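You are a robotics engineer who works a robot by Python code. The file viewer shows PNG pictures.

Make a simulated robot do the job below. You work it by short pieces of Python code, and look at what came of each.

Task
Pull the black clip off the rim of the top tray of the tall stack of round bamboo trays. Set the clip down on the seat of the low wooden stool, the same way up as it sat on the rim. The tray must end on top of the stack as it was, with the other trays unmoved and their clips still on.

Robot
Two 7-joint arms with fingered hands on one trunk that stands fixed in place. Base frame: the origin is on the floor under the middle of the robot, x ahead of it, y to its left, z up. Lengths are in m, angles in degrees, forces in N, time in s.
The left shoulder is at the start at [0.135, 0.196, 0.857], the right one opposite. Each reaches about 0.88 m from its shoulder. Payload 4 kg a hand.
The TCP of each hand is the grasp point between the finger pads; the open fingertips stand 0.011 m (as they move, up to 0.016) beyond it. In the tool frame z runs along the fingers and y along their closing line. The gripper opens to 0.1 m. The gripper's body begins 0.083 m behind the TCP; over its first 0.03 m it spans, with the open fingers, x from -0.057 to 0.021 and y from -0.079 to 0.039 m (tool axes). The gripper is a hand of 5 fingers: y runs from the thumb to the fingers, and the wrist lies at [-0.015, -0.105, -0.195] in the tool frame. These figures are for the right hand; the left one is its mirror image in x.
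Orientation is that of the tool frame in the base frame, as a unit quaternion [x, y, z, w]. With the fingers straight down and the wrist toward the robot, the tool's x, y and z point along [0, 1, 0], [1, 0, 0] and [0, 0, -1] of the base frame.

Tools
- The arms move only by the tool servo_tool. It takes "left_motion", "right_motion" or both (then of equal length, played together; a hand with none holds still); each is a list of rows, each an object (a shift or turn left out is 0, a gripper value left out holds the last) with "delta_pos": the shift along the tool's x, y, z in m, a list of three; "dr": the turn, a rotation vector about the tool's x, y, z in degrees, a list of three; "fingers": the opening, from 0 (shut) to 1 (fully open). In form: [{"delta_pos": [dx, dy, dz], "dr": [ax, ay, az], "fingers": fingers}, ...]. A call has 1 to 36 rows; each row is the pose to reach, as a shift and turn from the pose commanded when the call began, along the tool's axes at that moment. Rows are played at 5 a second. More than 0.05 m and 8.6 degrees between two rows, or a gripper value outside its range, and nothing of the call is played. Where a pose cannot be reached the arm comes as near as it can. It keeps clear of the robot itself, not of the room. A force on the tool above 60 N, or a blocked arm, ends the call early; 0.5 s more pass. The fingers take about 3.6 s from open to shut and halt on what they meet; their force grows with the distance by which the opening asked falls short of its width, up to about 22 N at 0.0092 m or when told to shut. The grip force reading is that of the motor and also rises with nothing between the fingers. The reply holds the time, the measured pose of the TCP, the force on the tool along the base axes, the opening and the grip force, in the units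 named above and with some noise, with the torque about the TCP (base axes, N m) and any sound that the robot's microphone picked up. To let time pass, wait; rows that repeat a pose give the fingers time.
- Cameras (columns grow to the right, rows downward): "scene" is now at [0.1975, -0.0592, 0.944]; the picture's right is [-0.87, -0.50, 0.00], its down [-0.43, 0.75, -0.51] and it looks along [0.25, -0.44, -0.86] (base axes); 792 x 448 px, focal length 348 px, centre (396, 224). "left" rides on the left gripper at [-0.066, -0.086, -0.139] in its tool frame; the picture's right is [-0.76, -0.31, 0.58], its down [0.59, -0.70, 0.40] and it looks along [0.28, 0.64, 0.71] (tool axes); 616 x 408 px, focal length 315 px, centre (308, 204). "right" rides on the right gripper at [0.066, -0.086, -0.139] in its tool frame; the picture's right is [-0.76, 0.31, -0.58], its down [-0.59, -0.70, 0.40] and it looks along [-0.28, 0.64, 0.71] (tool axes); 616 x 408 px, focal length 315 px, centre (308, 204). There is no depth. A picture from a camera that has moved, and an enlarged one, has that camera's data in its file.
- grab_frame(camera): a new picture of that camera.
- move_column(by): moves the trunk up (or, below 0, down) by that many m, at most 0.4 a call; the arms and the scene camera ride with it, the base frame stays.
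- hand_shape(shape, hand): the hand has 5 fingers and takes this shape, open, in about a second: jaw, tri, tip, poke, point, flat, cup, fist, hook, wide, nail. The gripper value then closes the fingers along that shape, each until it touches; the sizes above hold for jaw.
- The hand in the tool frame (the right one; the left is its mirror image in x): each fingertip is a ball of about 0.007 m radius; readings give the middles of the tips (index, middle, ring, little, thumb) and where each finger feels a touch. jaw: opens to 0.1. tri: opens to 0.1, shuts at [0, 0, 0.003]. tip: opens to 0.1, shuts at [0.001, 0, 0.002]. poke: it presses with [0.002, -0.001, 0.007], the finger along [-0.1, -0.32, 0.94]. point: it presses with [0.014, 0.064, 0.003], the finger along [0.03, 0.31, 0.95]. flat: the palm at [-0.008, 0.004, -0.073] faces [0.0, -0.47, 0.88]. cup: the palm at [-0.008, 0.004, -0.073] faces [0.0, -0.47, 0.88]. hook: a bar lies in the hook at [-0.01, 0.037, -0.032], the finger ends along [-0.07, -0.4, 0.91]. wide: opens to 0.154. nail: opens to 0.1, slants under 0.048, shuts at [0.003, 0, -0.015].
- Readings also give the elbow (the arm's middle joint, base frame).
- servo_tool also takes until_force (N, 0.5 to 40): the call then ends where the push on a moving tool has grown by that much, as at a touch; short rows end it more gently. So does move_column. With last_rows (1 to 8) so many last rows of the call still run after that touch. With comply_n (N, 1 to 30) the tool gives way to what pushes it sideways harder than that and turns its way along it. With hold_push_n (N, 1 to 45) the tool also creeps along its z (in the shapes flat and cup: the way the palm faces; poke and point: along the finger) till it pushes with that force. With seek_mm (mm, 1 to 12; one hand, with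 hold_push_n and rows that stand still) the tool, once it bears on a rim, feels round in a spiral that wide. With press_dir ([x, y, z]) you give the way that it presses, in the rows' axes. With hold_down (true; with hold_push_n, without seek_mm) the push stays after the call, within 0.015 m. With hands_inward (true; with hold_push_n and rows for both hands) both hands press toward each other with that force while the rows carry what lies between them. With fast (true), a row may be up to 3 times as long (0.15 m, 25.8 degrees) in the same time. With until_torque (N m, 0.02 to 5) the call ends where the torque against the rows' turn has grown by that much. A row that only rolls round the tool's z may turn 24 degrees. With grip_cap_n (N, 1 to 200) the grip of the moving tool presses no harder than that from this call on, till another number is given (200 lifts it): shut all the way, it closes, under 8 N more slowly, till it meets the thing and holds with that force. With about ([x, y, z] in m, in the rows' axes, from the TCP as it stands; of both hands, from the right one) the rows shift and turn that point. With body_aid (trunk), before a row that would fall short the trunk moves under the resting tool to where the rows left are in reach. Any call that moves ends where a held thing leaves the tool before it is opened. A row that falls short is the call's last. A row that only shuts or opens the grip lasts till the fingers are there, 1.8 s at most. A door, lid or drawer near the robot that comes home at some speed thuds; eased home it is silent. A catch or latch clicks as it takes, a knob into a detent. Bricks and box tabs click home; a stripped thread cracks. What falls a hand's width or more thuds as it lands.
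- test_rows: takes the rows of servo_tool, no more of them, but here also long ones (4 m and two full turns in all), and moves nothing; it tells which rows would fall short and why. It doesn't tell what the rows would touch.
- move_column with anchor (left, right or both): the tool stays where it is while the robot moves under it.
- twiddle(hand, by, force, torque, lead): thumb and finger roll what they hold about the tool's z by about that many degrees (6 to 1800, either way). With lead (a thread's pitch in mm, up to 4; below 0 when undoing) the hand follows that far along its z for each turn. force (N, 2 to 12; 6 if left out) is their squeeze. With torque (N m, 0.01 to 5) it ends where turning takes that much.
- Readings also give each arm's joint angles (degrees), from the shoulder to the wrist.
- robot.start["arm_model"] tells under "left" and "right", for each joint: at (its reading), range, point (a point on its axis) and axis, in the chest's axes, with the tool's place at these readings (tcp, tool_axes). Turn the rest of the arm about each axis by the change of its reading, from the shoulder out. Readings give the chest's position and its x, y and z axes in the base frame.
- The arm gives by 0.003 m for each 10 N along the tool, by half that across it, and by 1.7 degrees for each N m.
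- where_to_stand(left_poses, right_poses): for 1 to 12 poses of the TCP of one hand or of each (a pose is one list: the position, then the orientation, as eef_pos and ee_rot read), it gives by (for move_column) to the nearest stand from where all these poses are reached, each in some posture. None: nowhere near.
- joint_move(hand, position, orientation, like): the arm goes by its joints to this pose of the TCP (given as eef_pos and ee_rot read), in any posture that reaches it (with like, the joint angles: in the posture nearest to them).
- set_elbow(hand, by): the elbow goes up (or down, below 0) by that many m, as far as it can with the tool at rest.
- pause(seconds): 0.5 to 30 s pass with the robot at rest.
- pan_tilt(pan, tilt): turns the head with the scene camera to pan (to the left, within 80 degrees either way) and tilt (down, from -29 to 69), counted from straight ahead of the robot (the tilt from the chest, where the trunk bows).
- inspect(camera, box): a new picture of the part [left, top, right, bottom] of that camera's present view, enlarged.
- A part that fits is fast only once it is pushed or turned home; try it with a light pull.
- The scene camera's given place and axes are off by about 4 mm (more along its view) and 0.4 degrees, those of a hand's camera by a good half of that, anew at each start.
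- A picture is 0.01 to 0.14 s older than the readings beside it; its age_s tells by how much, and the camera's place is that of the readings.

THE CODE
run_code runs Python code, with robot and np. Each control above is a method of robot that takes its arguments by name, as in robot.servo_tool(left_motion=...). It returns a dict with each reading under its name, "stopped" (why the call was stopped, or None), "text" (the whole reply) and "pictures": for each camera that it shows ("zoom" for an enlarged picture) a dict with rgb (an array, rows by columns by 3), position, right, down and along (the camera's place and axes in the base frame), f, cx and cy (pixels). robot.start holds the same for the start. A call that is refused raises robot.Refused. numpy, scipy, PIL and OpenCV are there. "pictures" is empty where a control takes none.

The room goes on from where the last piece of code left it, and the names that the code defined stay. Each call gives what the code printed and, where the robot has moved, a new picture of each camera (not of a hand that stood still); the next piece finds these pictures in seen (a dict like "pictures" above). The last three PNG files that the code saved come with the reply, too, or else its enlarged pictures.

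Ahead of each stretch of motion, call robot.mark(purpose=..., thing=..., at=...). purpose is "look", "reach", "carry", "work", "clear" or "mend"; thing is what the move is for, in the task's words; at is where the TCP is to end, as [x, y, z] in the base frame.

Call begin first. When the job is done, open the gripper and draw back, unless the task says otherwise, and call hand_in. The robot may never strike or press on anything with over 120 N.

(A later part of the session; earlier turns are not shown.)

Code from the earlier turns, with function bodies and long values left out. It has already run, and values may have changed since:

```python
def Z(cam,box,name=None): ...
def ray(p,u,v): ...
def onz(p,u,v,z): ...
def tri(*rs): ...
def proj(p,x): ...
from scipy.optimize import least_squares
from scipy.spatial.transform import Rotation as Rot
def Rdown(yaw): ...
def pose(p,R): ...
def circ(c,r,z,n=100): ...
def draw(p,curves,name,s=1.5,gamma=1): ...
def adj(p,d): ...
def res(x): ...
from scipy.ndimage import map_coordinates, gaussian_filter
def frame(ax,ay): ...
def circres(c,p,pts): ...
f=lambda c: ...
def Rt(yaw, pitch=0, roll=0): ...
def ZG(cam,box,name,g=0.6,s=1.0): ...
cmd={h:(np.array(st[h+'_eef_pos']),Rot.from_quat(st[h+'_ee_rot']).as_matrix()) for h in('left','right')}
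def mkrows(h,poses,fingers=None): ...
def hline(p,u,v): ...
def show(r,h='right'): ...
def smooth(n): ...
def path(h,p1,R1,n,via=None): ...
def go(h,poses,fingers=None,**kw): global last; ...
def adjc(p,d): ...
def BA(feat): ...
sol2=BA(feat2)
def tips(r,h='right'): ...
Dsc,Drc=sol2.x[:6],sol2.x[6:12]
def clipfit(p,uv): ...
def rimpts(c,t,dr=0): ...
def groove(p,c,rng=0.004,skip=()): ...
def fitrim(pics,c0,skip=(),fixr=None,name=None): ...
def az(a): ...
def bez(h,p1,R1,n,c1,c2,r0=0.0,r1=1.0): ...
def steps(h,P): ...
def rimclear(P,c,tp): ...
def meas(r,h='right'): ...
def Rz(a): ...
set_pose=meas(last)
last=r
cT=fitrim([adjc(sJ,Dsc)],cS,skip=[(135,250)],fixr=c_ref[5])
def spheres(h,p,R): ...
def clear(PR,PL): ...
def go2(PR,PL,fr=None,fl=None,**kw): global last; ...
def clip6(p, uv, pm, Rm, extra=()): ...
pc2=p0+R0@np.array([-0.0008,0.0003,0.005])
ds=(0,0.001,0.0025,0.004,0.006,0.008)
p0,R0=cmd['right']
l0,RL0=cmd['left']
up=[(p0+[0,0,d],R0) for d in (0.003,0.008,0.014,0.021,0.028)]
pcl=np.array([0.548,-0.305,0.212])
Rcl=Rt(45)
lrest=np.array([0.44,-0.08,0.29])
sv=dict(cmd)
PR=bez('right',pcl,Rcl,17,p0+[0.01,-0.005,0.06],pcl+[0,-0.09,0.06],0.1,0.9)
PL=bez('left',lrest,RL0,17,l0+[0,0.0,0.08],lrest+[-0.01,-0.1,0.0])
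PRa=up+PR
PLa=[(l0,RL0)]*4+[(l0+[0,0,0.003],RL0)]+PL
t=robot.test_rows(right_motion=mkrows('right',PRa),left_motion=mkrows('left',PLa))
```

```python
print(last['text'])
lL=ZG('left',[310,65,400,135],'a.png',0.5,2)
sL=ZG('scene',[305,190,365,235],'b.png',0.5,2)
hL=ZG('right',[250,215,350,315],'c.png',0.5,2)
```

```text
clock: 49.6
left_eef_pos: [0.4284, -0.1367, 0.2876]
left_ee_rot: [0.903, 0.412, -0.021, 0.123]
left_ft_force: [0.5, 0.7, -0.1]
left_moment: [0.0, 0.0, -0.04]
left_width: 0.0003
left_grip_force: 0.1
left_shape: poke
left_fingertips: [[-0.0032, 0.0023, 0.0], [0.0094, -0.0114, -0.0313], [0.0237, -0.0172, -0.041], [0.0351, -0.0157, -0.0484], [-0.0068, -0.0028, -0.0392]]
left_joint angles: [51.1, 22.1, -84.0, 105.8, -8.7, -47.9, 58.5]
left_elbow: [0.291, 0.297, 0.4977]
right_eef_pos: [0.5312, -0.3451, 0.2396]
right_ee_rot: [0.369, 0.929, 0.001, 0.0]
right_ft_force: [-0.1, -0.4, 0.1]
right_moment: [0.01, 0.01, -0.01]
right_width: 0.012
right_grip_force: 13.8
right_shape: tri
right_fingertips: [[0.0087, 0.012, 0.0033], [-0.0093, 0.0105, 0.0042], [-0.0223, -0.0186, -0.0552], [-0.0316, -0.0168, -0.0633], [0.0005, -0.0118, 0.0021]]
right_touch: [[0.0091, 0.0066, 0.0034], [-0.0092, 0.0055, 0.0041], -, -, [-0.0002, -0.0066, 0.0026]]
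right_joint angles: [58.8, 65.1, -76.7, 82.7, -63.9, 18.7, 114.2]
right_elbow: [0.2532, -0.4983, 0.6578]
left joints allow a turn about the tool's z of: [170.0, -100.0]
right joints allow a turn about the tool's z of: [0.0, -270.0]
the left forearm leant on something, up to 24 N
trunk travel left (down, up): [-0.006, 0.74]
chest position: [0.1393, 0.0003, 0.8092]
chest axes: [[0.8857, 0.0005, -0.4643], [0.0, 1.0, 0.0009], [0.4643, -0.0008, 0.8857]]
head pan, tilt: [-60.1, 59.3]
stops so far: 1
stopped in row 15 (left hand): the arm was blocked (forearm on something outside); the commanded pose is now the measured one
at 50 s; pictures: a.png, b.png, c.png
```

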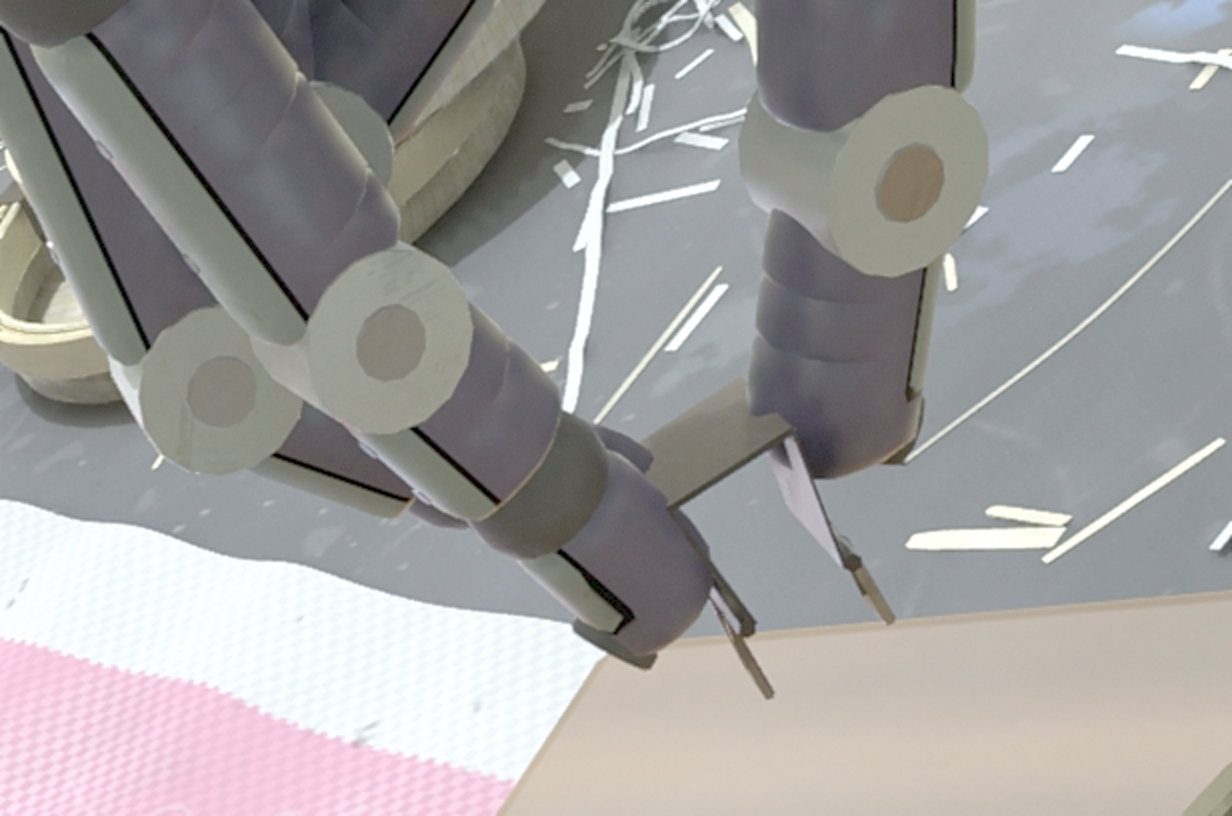

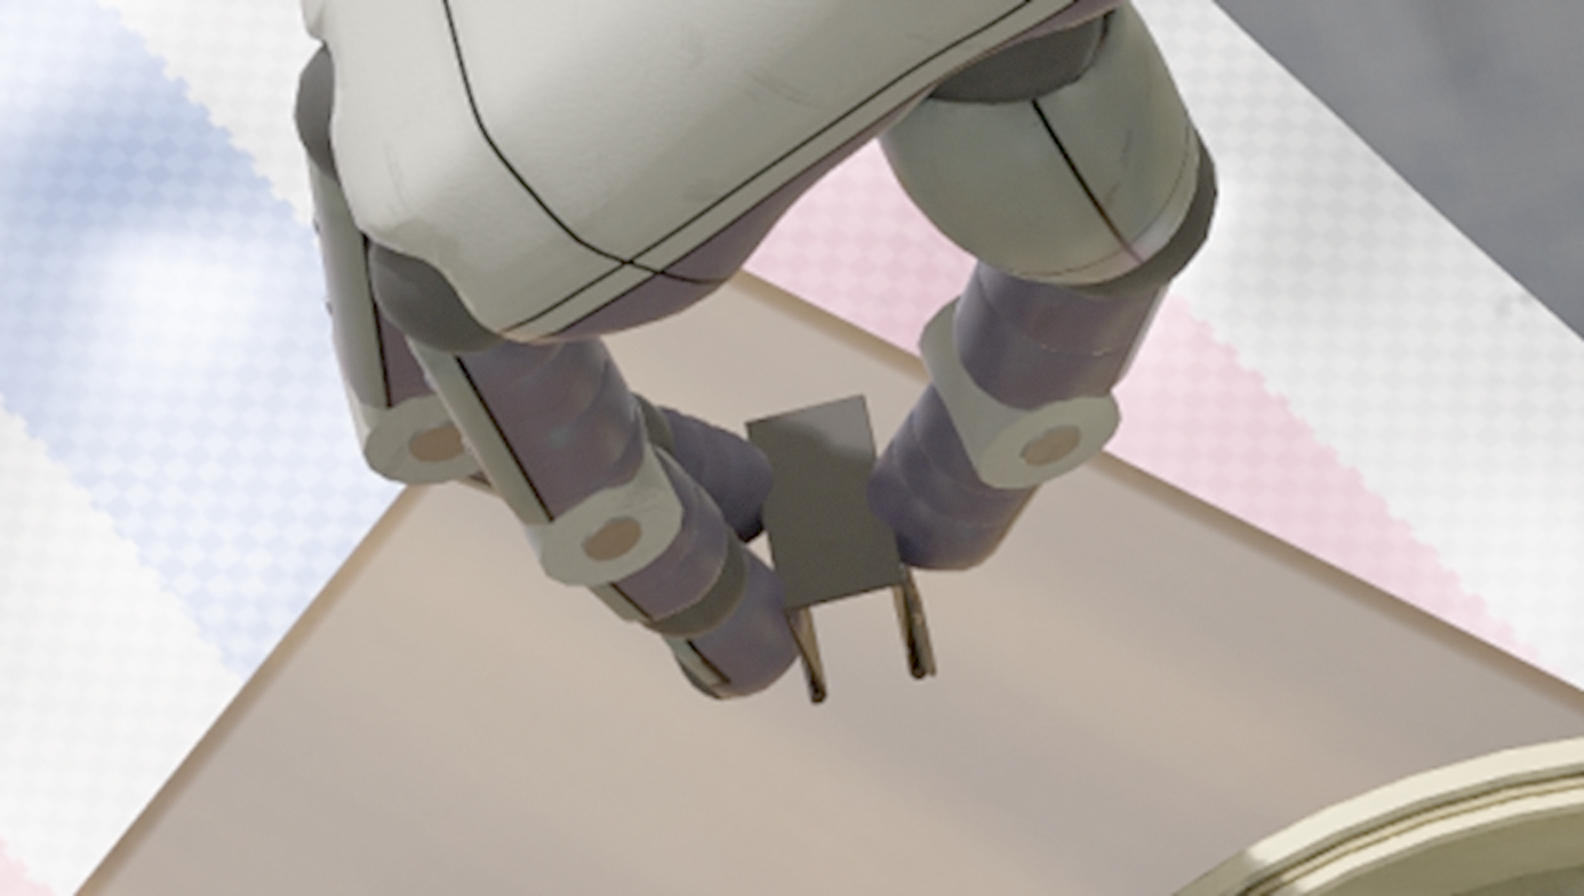

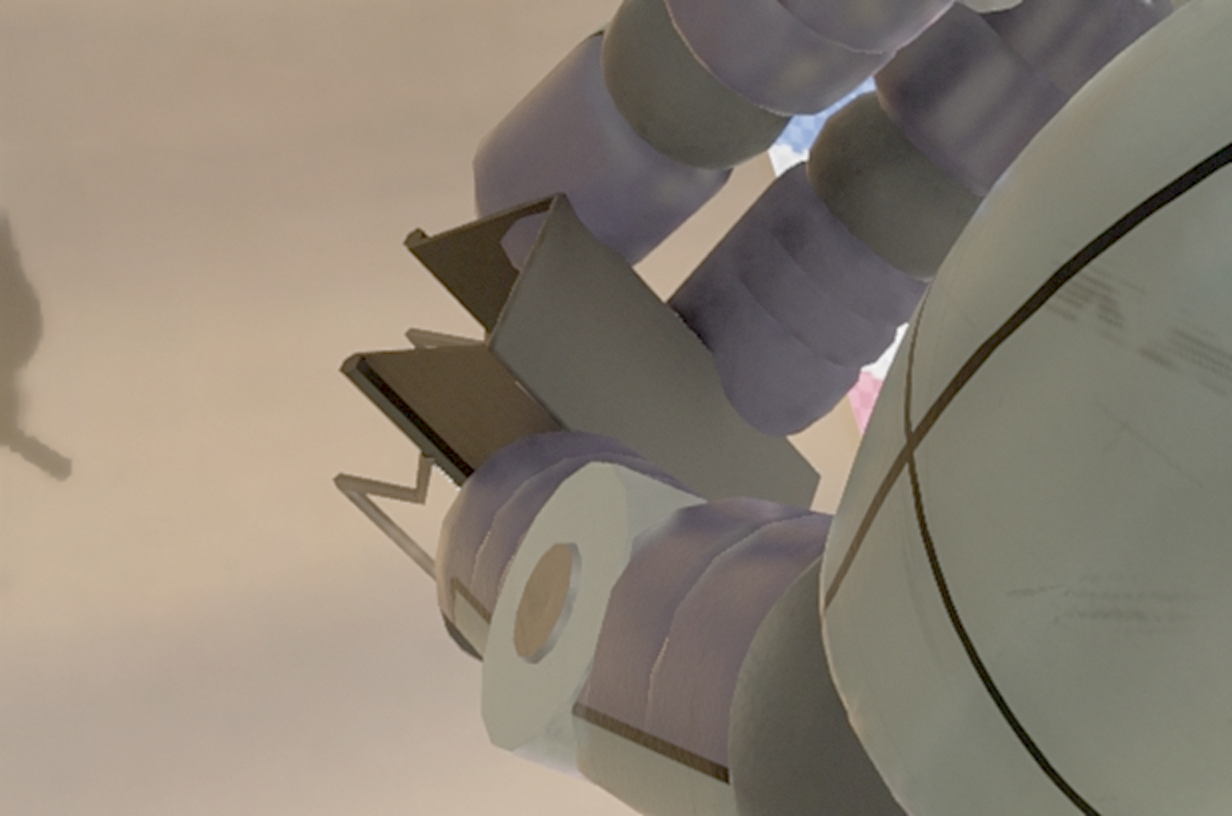

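```python
M4=np.array([[-.016,-.00675,0],[.016,-.00675,0],[.016,.00675,0],[-.016,.00675,0]])
def clipmulti(views,pm,Rm):
    def f(x):
        X=pm+(x[:3]+M4@Rot.from_rotvec(x[3:6]).as_matrix().T)@Rm.T;r=[]
        for k,(p,uv) in enumerate(views):
            o=x[6+3*(k-1):9+3*(k-1)] if k else np.zeros(3)
            for i,u in enumerate(uv):
                if u is not None: r+=list(proj(p,X[i]+o)-np.array(u)/2)
            r+=list(o/0.003)
        return np.array(r)
    r=least_squares(f,np.zeros(3+3*len(views)));print('clip in tool',r.x[:3],np.degrees(r.x[3:6]),'offs',r.x[6:],'res',np.abs(r.fun).max())
    Rb=Rm@Rot.from_rotvec(r.x[3:6]).as_matrix();print(' top centre',pm+Rm@r.x[:3],'down axis',Rb[:,2])
    return r.x[:6]
Dlc=sol2.x[12:18];pm,Rm=meas(last)
xc=clipmulti([(adjc(hL,Drc),[None,(490,345),(564,193),(820,476)]),(adjc(sL,Dsc),[(863,395),(903,583),(783,610),(747,422)]),(adjc(lL,Dlc),[(743,377),(793,430),(667,505),None])],pm,Rm)
```

```text
clip in tool [-0.0018  0.0015  0.0037] [ 0.1197 15.5089  2.141 ] offs [-0.0004 -0.0033  0.      0.0016 -0.004   0.0013] res 1.4641442462078658
 top centre [ 0.5335 -0.3452  0.2359] down axis [-0.1918  0.1874 -0.9634]
at 50 s; pictures: none, as the robot has not moved
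```

```python
hM=Z('right',[250,215,350,315])
dif=np.abs(gaussian_filter(hM['rgb'].astype(float).mean(2),2)-gaussian_filter(hL['rgb'].astype(float).mean(2),2));print('diff',dif.max(),dif.mean())
def level(x,Rm):
    Rb=Rm@Rot.from_rotvec(x[3:6]).as_matrix();z=Rb[:,2];ax=np.cross(z,[0,0,-1.]);a=np.arcsin(np.linalg.norm(ax))
    return Rot.from_rotvec(ax/np.linalg.norm(ax)*a).as_matrix()@Rm
Rlv=level(xc,Rm);top=np.array([0.546,-0.328,0.203])
plv=top-Rlv@xc[:3]
P=path('right',plv,Rlv,5)
t=robot.test_rows(right_motion=mkrows('right',P+[(plv-[0,0,0.02],Rlv)]));print(t['text'],steps('right',P))
if 'every row' in t['text']:
    robot.mark(purpose='carry',thing='black clip to the seat of the stool, upright',at=(plv-[0,0,0.014]).tolist())
    r=go('right',P)
    lM=ZG('left',[325,90,415,160],'a.png',0.5,2)
    sM=ZG('scene',[300,200,360,245],'b.png',0.5,2)
    hM=ZG('right',[250,215,350,315],'c.png',0.5,2)
```

```text
diff 23.924491951311296 8.882327741702744
every row is in reach
right fingertips at the last pose, as now bent (base frame): [[0.545, -0.313, 0.181], [0.557, -0.326, 0.185], [0.535, -0.346, 0.246], [0.541, -0.349, 0.256], [0.535, -0.336, 0.185]] (np.float64(0.009855627398493189), np.float64(3.8569757244442173))
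stopped None t 52.0
  eef_pos [0.5428, -0.3272, 0.2065]
  ee_rot [0.365, 0.921, -0.051, 0.126]
  ft_force [-0.2, -0.1, 0.0]
  moment [0.03, 0.02, 0.0]
  width 0.012
  grip_force 14.0
  fingertips [[0.0087, 0.012, 0.0033], [-0.0093, 0.0105, 0.0042], [-0.0223, -0.0186, -0.0552], [-0.0316, -0.0168, -0.0633], [0.0005, -0.0118, 0.0021]]
  joint angles [75.8, 60.1, -108.4, 85.8, -38.9, -10.7, 89.5]
 * right_touch [[0.0099, 0.0068, 0.0032], [-0.0087, 0.0057, 0.0036], None, None, [-0.0007, -0.0065, 0.0017]]
 * right joints allow a turn about the tool's z of [330.0, -260.0]
 * the left forearm leant on something, up to 17 N 
 * stops so far 1
at 52 s; pictures: scene, right, a.png, b.png, c.png
```

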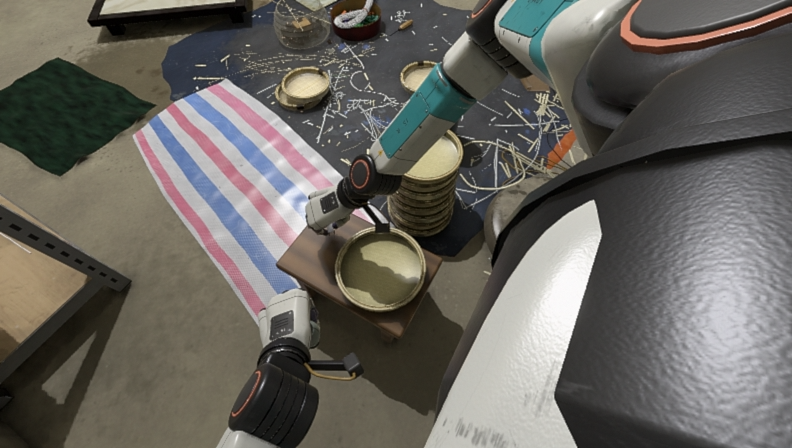

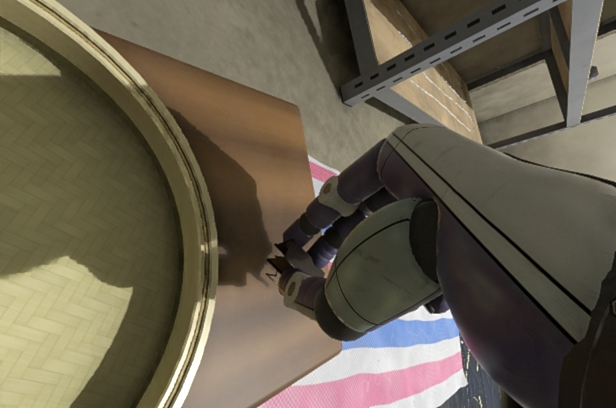

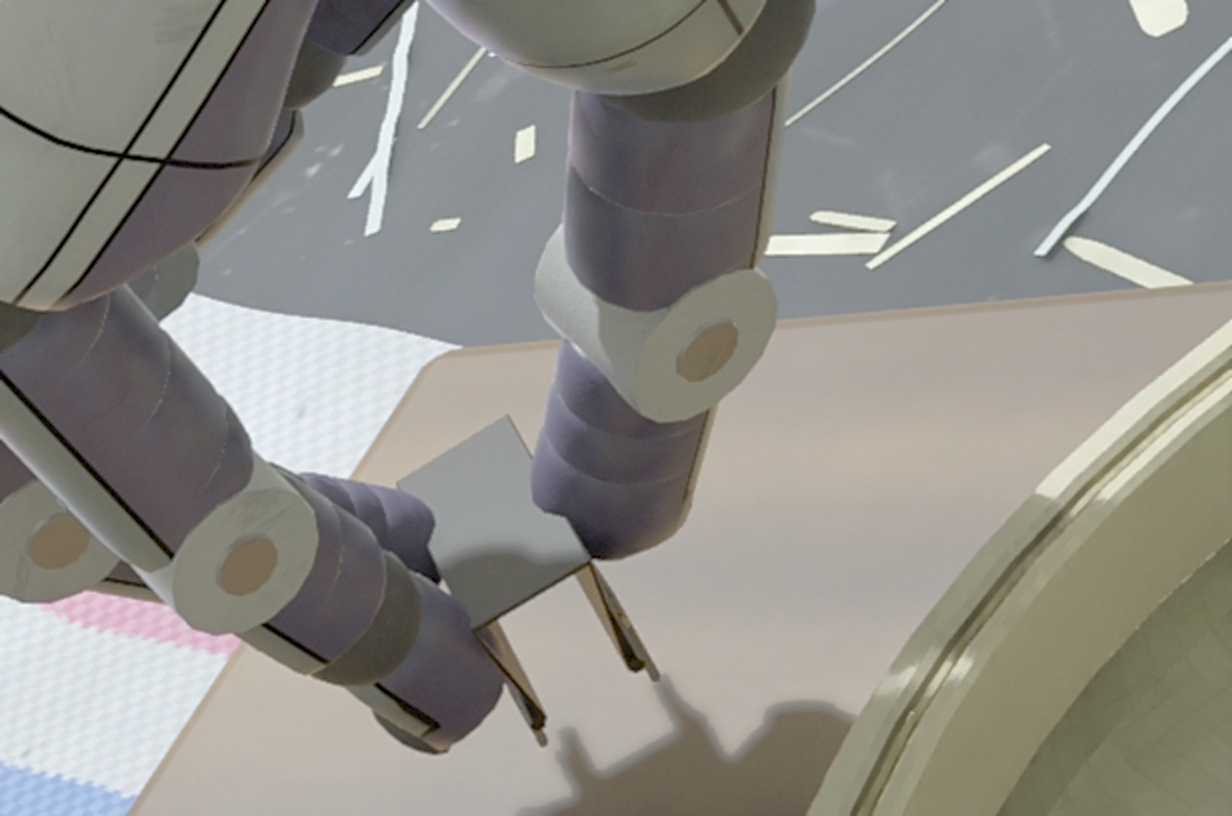

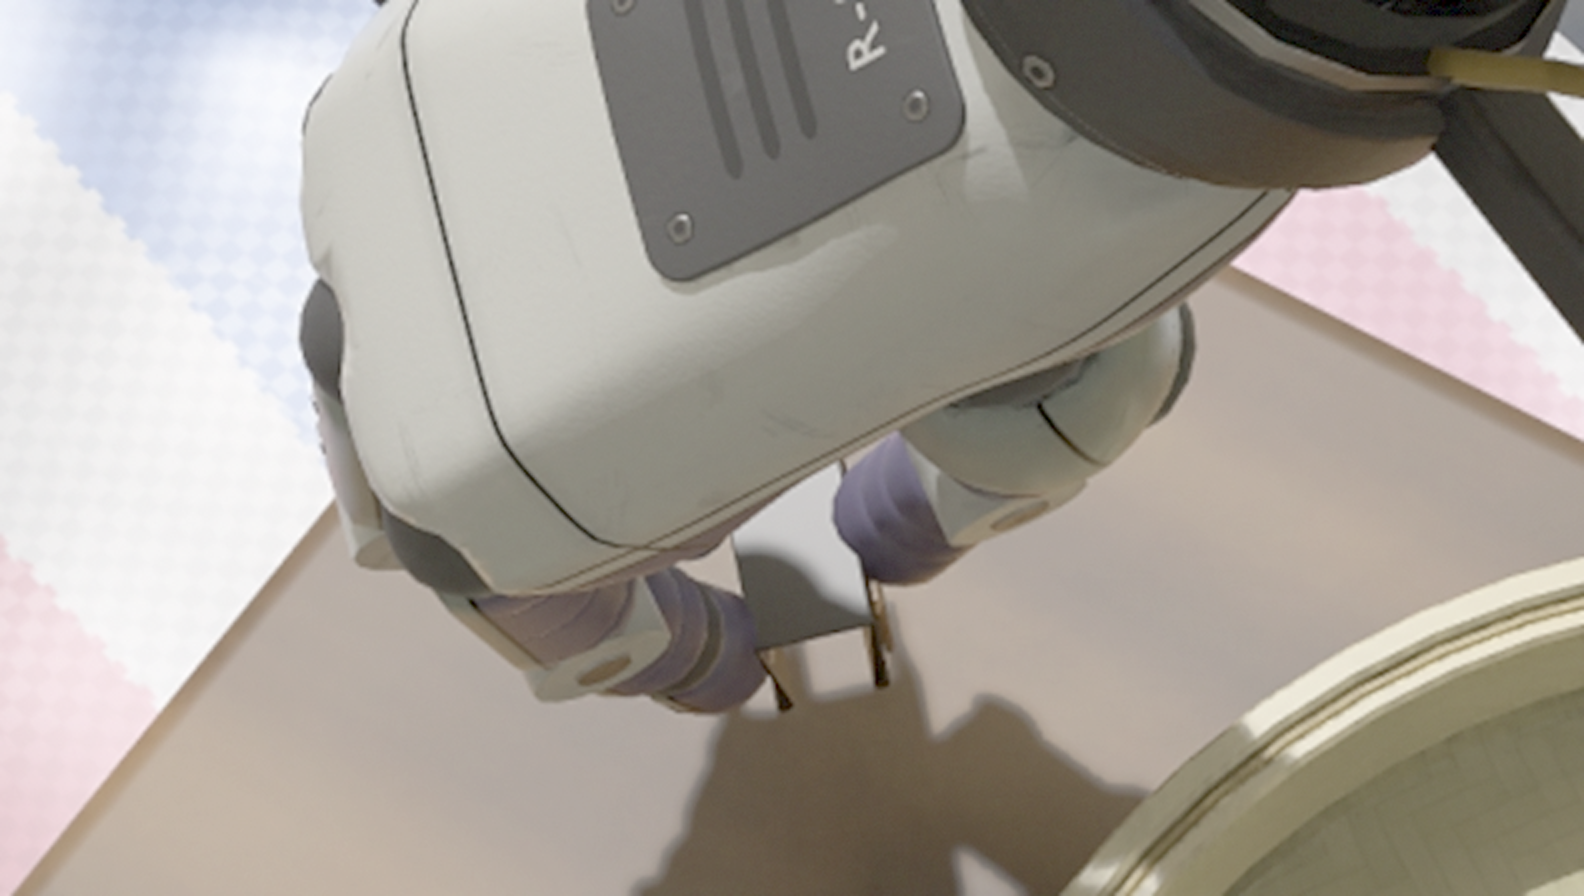

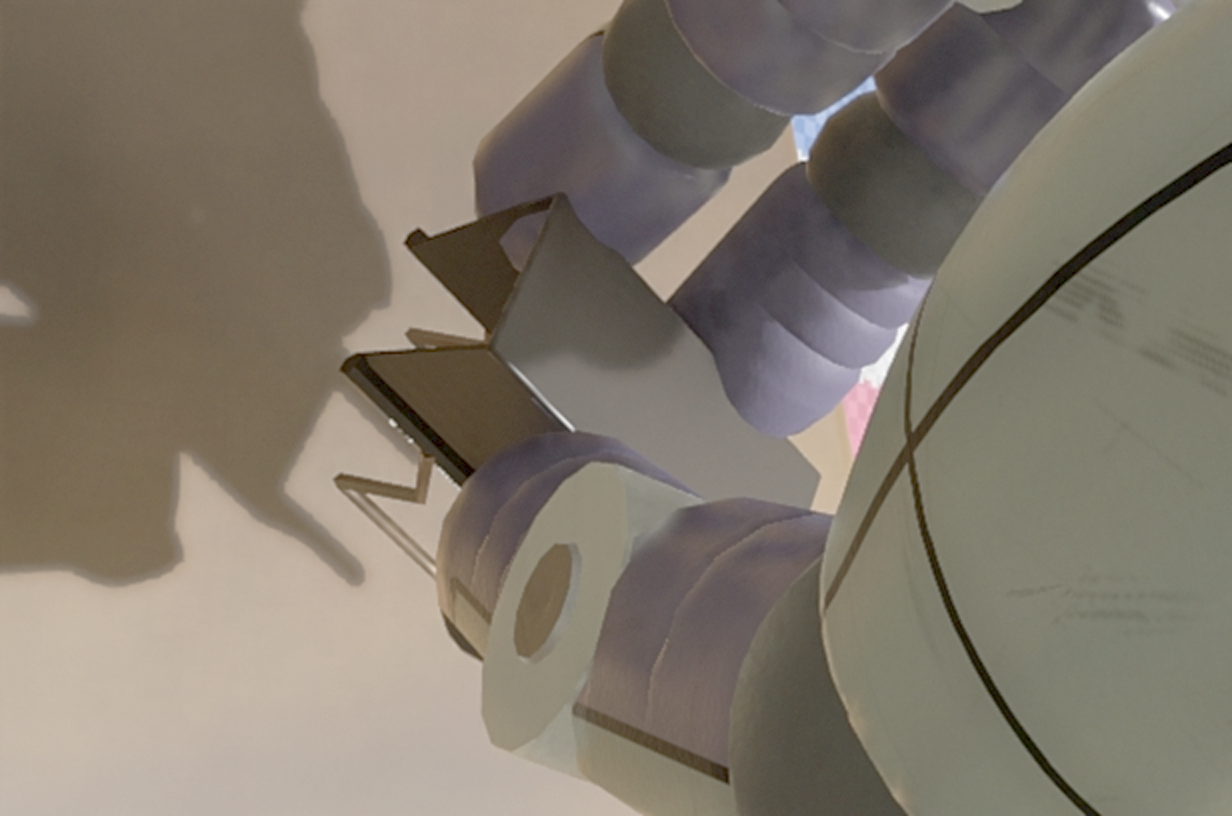

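```python
sc=adjc(seen['scene'],Dsc);hr=adjc(seen['right'],Drc)
print('shelf feet',onz(sc,128,285,0),onz(sc,10,402,0),onz(hr,344,97,0))
l0,RL0=cmd['left']
robot.mark(purpose='mend',thing='take the left forearm off what it touches',at=(l0+[-0.006,-0.03,0]).tolist())
r=go('left',[(l0+np.array([-0.006,-0.03,0])*s,RL0) for s in (0.3,0.7,1)])
print(r['left_elbow'],r['right_eef_pos'])
hS=ZG('right',[320,0,616,170],'a.png',0.6,2)
```

```text
shelf feet [ 1.0025  0.0037 -0.    ] [ 1.0014  0.323  -0.    ] [1.0162 0.0081 0.    ]
stopped None t 53.0
  eef_pos [0.4248, -0.1673, 0.2862]
  ee_rot [0.902, 0.413, -0.021, 0.122]
  ft_force [0.4, -0.5, -0.2]
  moment [0.01, 0.02, -0.01]
  width 0.0003
  grip_force 0.0
  fingertips [[-0.0032, 0.0023, 0.0], [0.0094, -0.0114, -0.0313], [0.0237, -0.0172, -0.041], [0.0351, -0.0157, -0.0484], [-0.0068, -0.0028, -0.0392]]
  joint angles [50.3, 17.2, -83.8, 102.6, -9.6, -49.6, 57.9]
 * right_touch [[0.0093, 0.0076, 0.0034], [-0.0096, 0.0061, 0.0041], None, None, [0.0001, -0.0074, 0.0025]]
 * left joints allow a turn about the tool's z of [150.0, -90.0]
 * the left forearm leant on something, up to 9 N 
 * stops so far 1
[0.2882, 0.2693, 0.4921] [0.5424, -0.3274, 0.2066]
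at 53 s; pictures: scene, left, a.png
```

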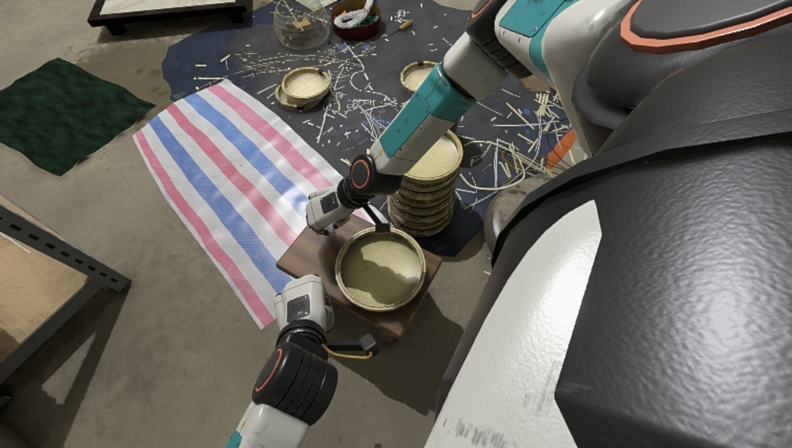

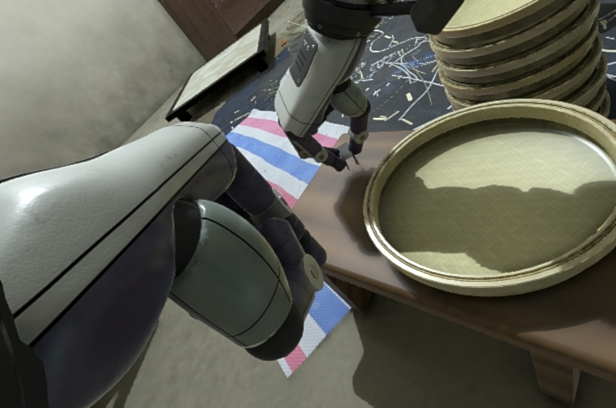

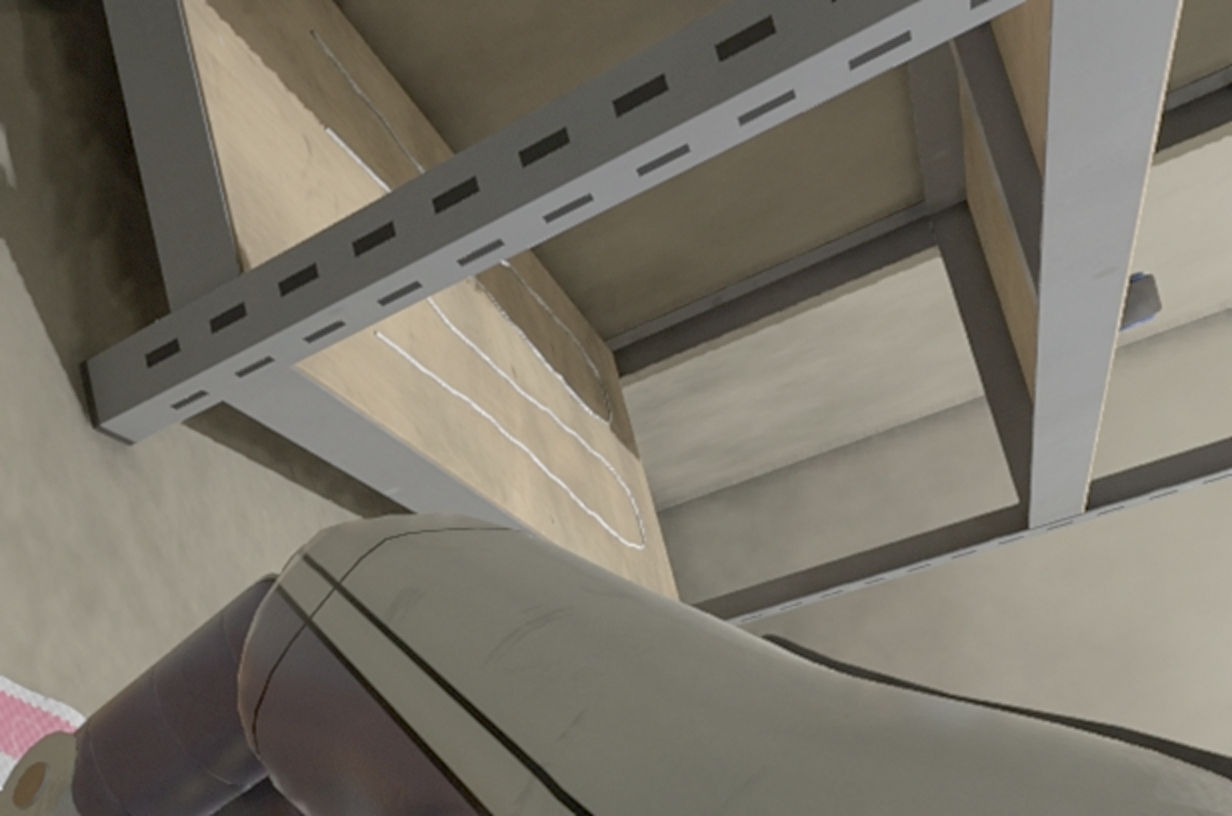

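```python
p0,R0=cmd['right']
robot.mark(purpose='carry',thing='black clip onto the seat of the stool',at=(p0-[0,0,0.014]).tolist())
r=go('right',[(p0-[0,0,d],R0) for d in (0.002,0.004,0.006,0.008,0.010,0.0115,0.0125,0.0135,0.0145,0.0155,0.0165)],until_force=2)
lN=ZG('left',[300,130,390,200],'a.png',0.5,2)
sN=ZG('scene',[300,205,360,250],'b.png',0.5,2)
hN=ZG('right',[250,215,350,315],'c.png',0.5,2)
```

```text
stopped stopped in row 6 (right hand): the force on the tool changed by as much as was asked; the commanded pose now lies on the row's line, as far along as the tool got t 54.6
  eef_pos [0.5435, -0.3273, 0.199]
  ee_rot [0.365, 0.921, -0.051, 0.125]
  ft_force [-0.6, -0.5, 0.3]
  moment [0.03, 0.02, 0.0]
  width 0.0083
  grip_force 14.4
  fingertips [[0.0089, 0.0109, 0.0031], [-0.0085, 0.01, 0.0029], [-0.0223, -0.0186, -0.0552], [-0.0316, -0.0168, -0.0633], [-0.0003, -0.0131, 0.0027]]
  joint angles [73.7, 59.3, -106.2, 84.1, -40.3, -10.0, 90.2]
 * right_touch [[0.0091, 0.0067, 0.0033], [-0.008, 0.0056, 0.0029], None, None, [-0.0004, -0.0086, 0.0029]]
 * right joints allow a turn about the tool's z of [90.0, -220.0]
 * stops so far 1
 * stopped in row 6 (right hand) the force on the tool changed by as much as was asked; the commanded pose now lies on the row's line, as far along as the tool got
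at 55 s; pictures: scene, right, a.png, b.png, c.png
```

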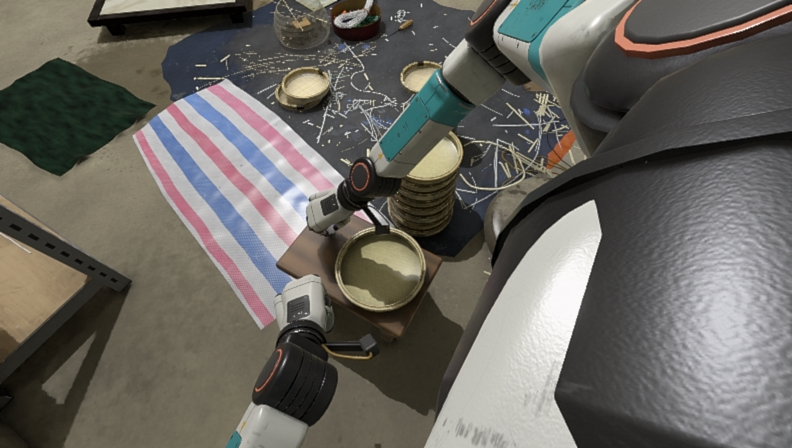

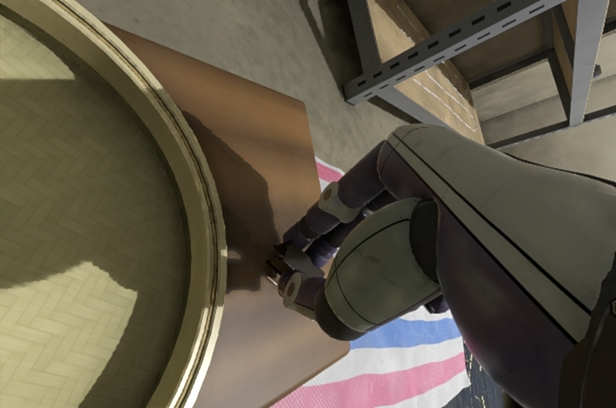

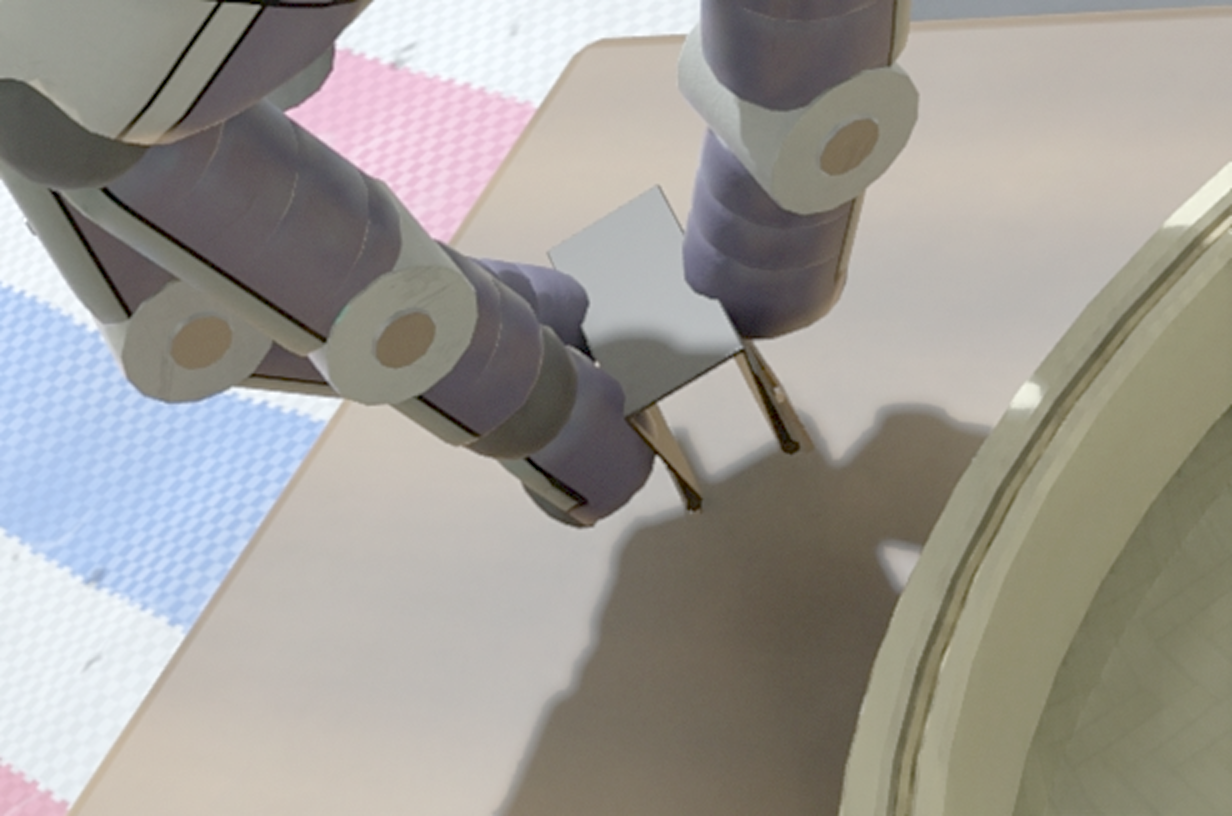

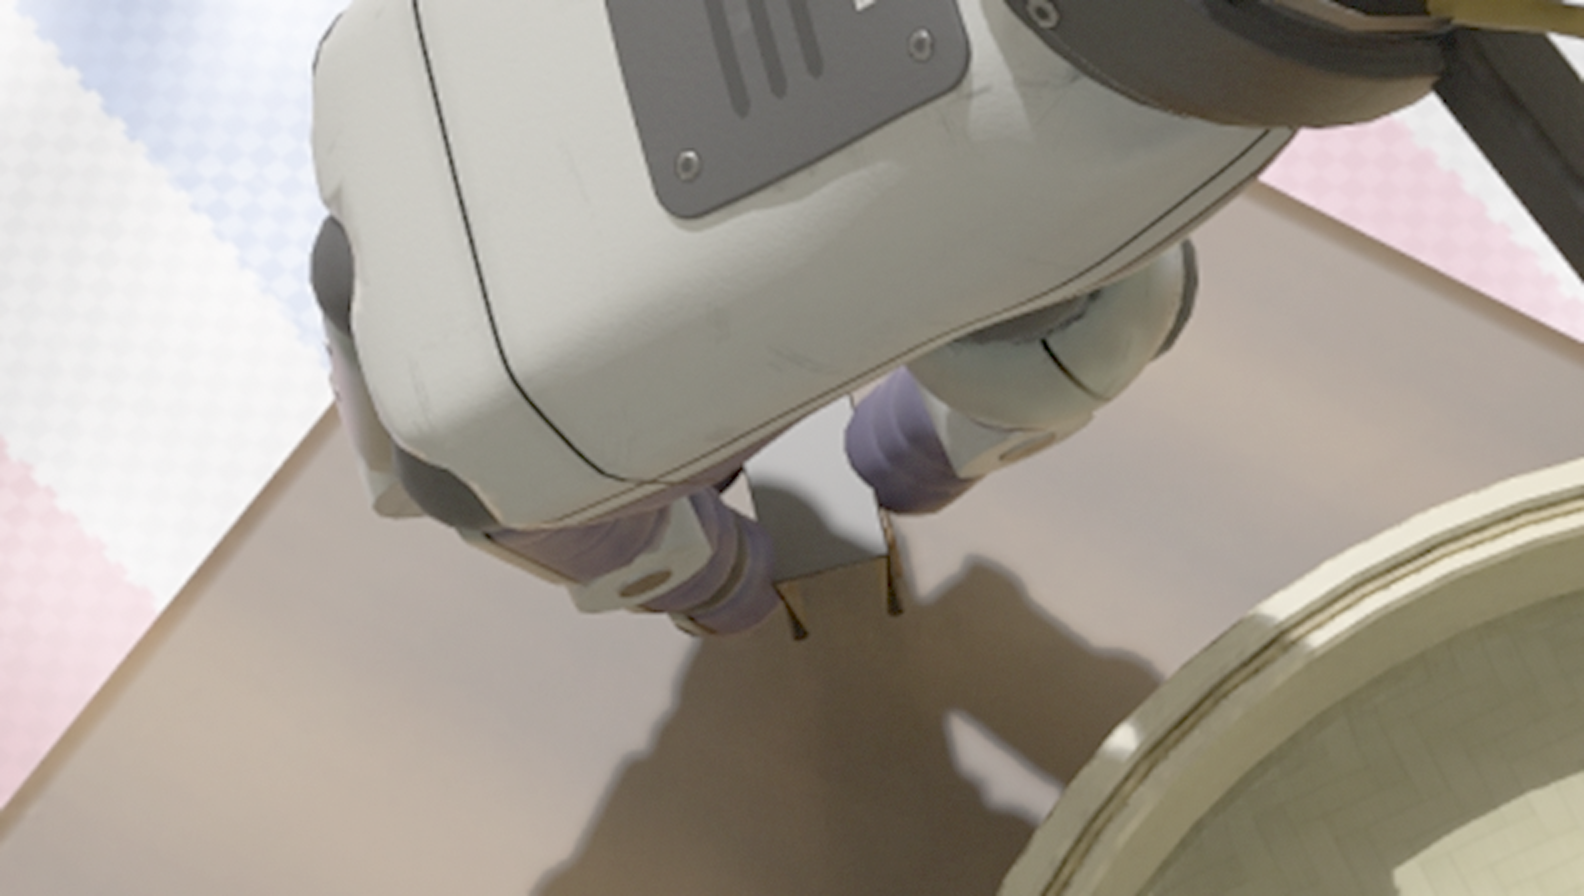

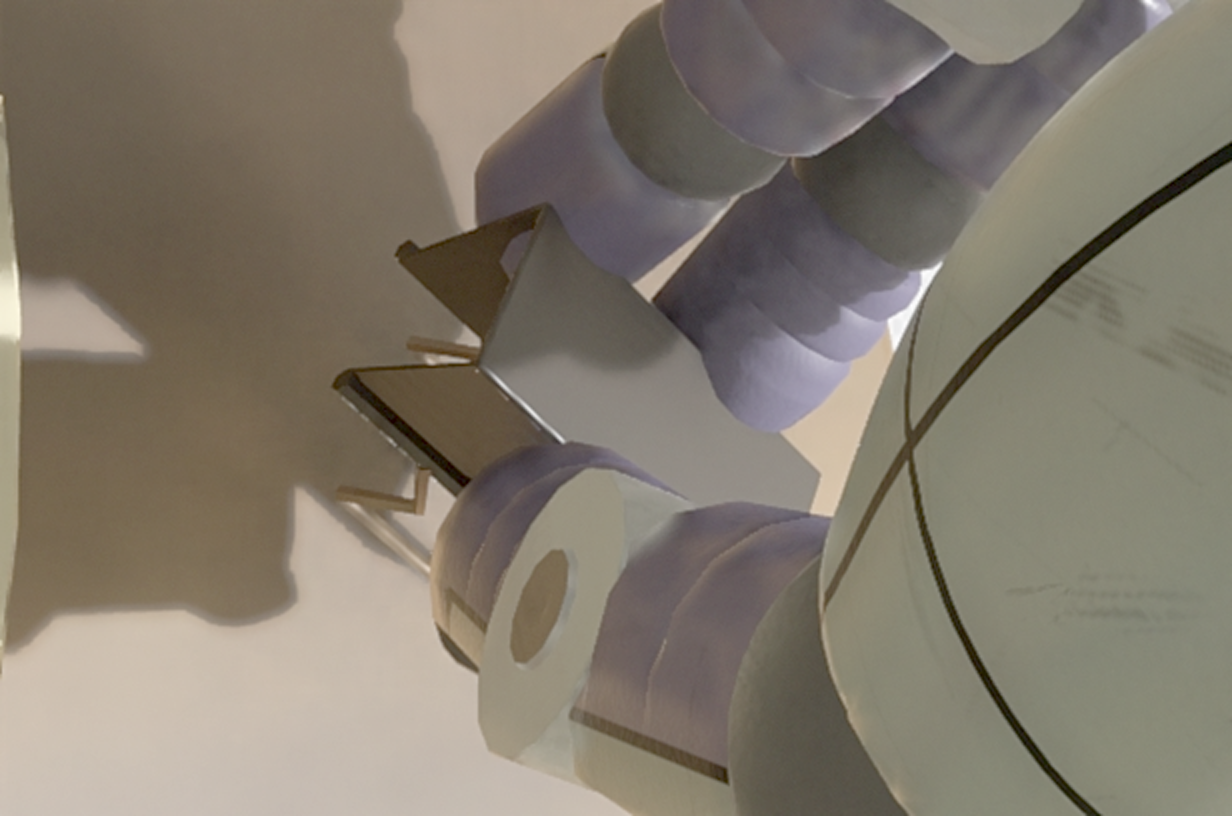

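```python
pm,Rm=meas(last)
xc2=clipmulti([(adjc(hN,Drc),[None,(479,364),(550,203),(821,473)]),(adjc(sN,Dsc),[None,(890,553),(774,582),None]),(adjc(lN,Dlc),[(658,185),(744,347),(625,417),(547,252)])],pm,Rm)
```

```text
clip in tool [-0.0019 -0.0002  0.0003] [-0.2297 14.1727  0.2991] offs [-0.001  -0.0019 -0.0001  0.0003 -0.003  -0.001 ] res 0.9943783634706044
 top centre [ 0.5448 -0.3287  0.1993] down axis [ 0.0184 -0.0147 -0.9997]
at 55 s; pictures: none, as the robot has not moved
```

```python
robot.mark(purpose='clear',thing='black clip',at=(pm+[0,0,0.04]).tolist())
r=go('right',[cmd['right']],0.34)
lO=ZG('left',[300,130,390,200],'a.png',0.5,2)
hO=ZG('right',[250,215,350,315],'c.png',0.5,2)
```

```text
stopped None t 57.1
  eef_pos [0.5436, -0.3272, 0.199]
  ee_rot [0.365, 0.921, -0.051, 0.126]
  ft_force [0.5, 0.9, -0.3]
  moment [-0.01, 0.03, -0.05]
  width 0.03
  grip_force 0.0
  fingertips [[0.0097, 0.0251, 0.0053], [-0.0085, 0.0243, 0.0036], [-0.0235, -0.0166, -0.0399], [-0.0327, -0.0162, -0.0486], [-0.0001, -0.0254, 0.0028]]
  joint angles [73.7, 59.3, -106.2, 84.1, -40.3, -10.0, 90.2]
 * left_mean force [0.04, -0.06, -0.07]
 * right_mean force [0.01, 0.05, 0.03]
 * right joints allow a turn about the tool's z of [90.0, -220.0]
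 * stops so far 1
at 57 s; pictures: scene, right, a.png, c.png
```

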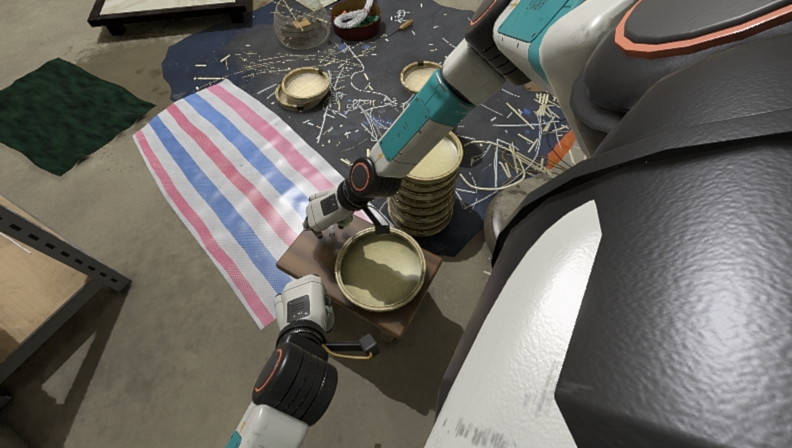

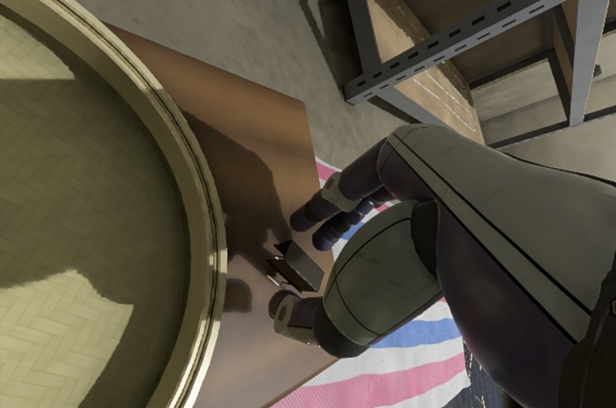

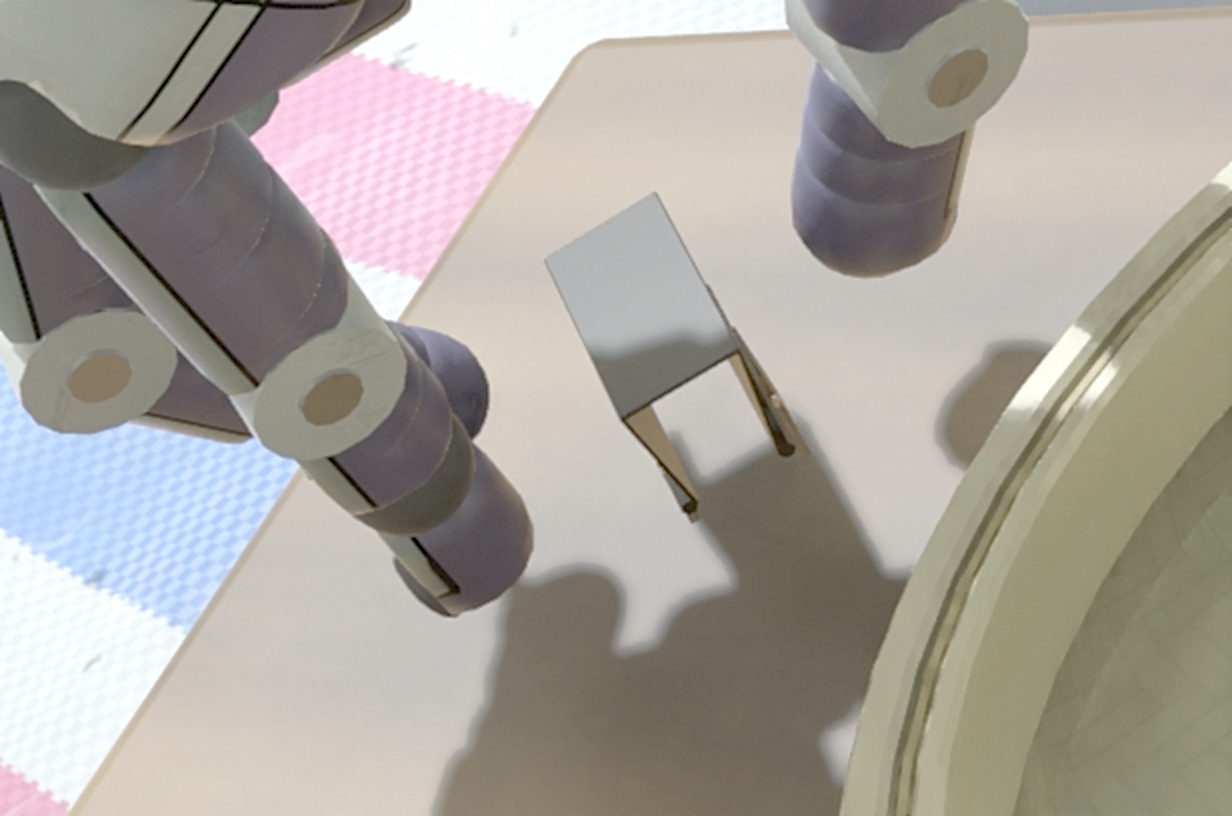

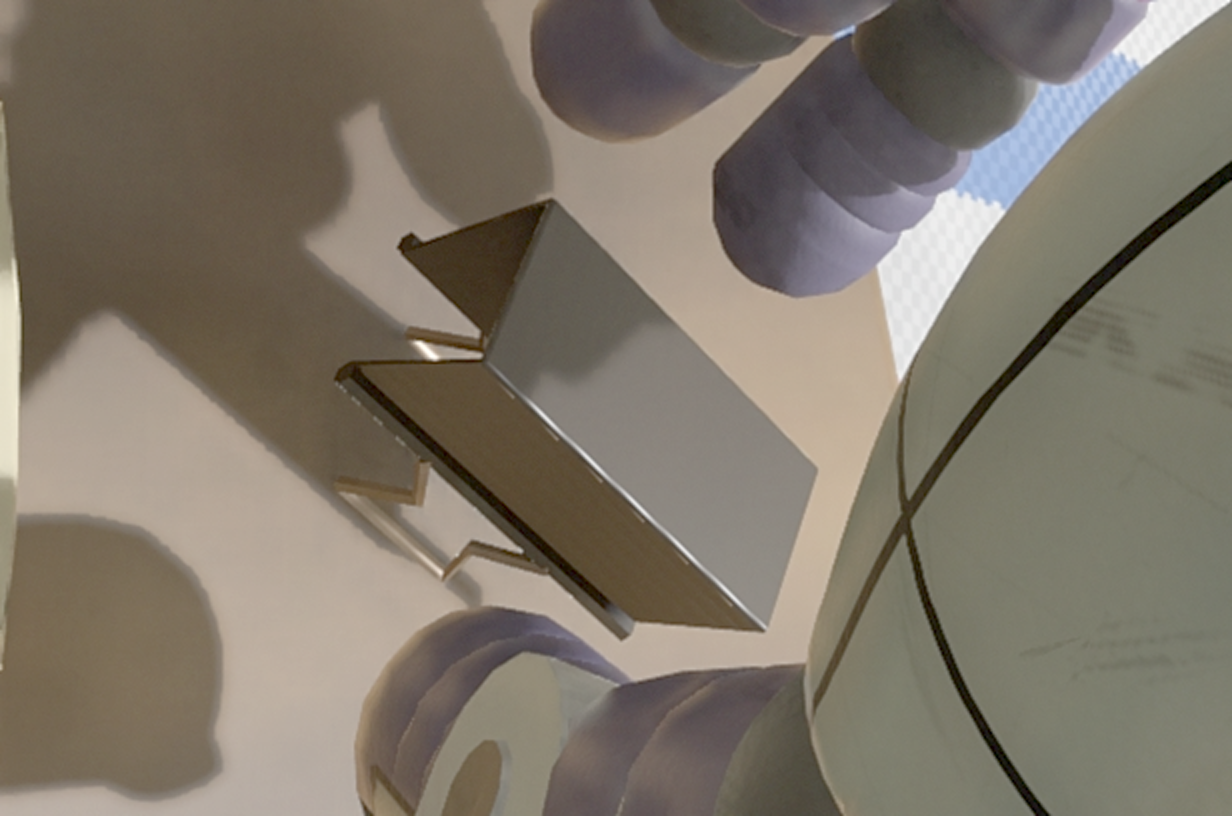

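```python
robot.mark(purpose='look',thing='what the left forearm touched',at=list(last['left_eef_pos']))
r=robot.pan_tilt(pan=65,tilt=45);print(r['stopped'],r['head pan, tilt'],r['left_elbow'])
```

```text
None [65.1, 45.1] [0.2891, 0.2694, 0.492]
at 60 s; pictures: scene
```

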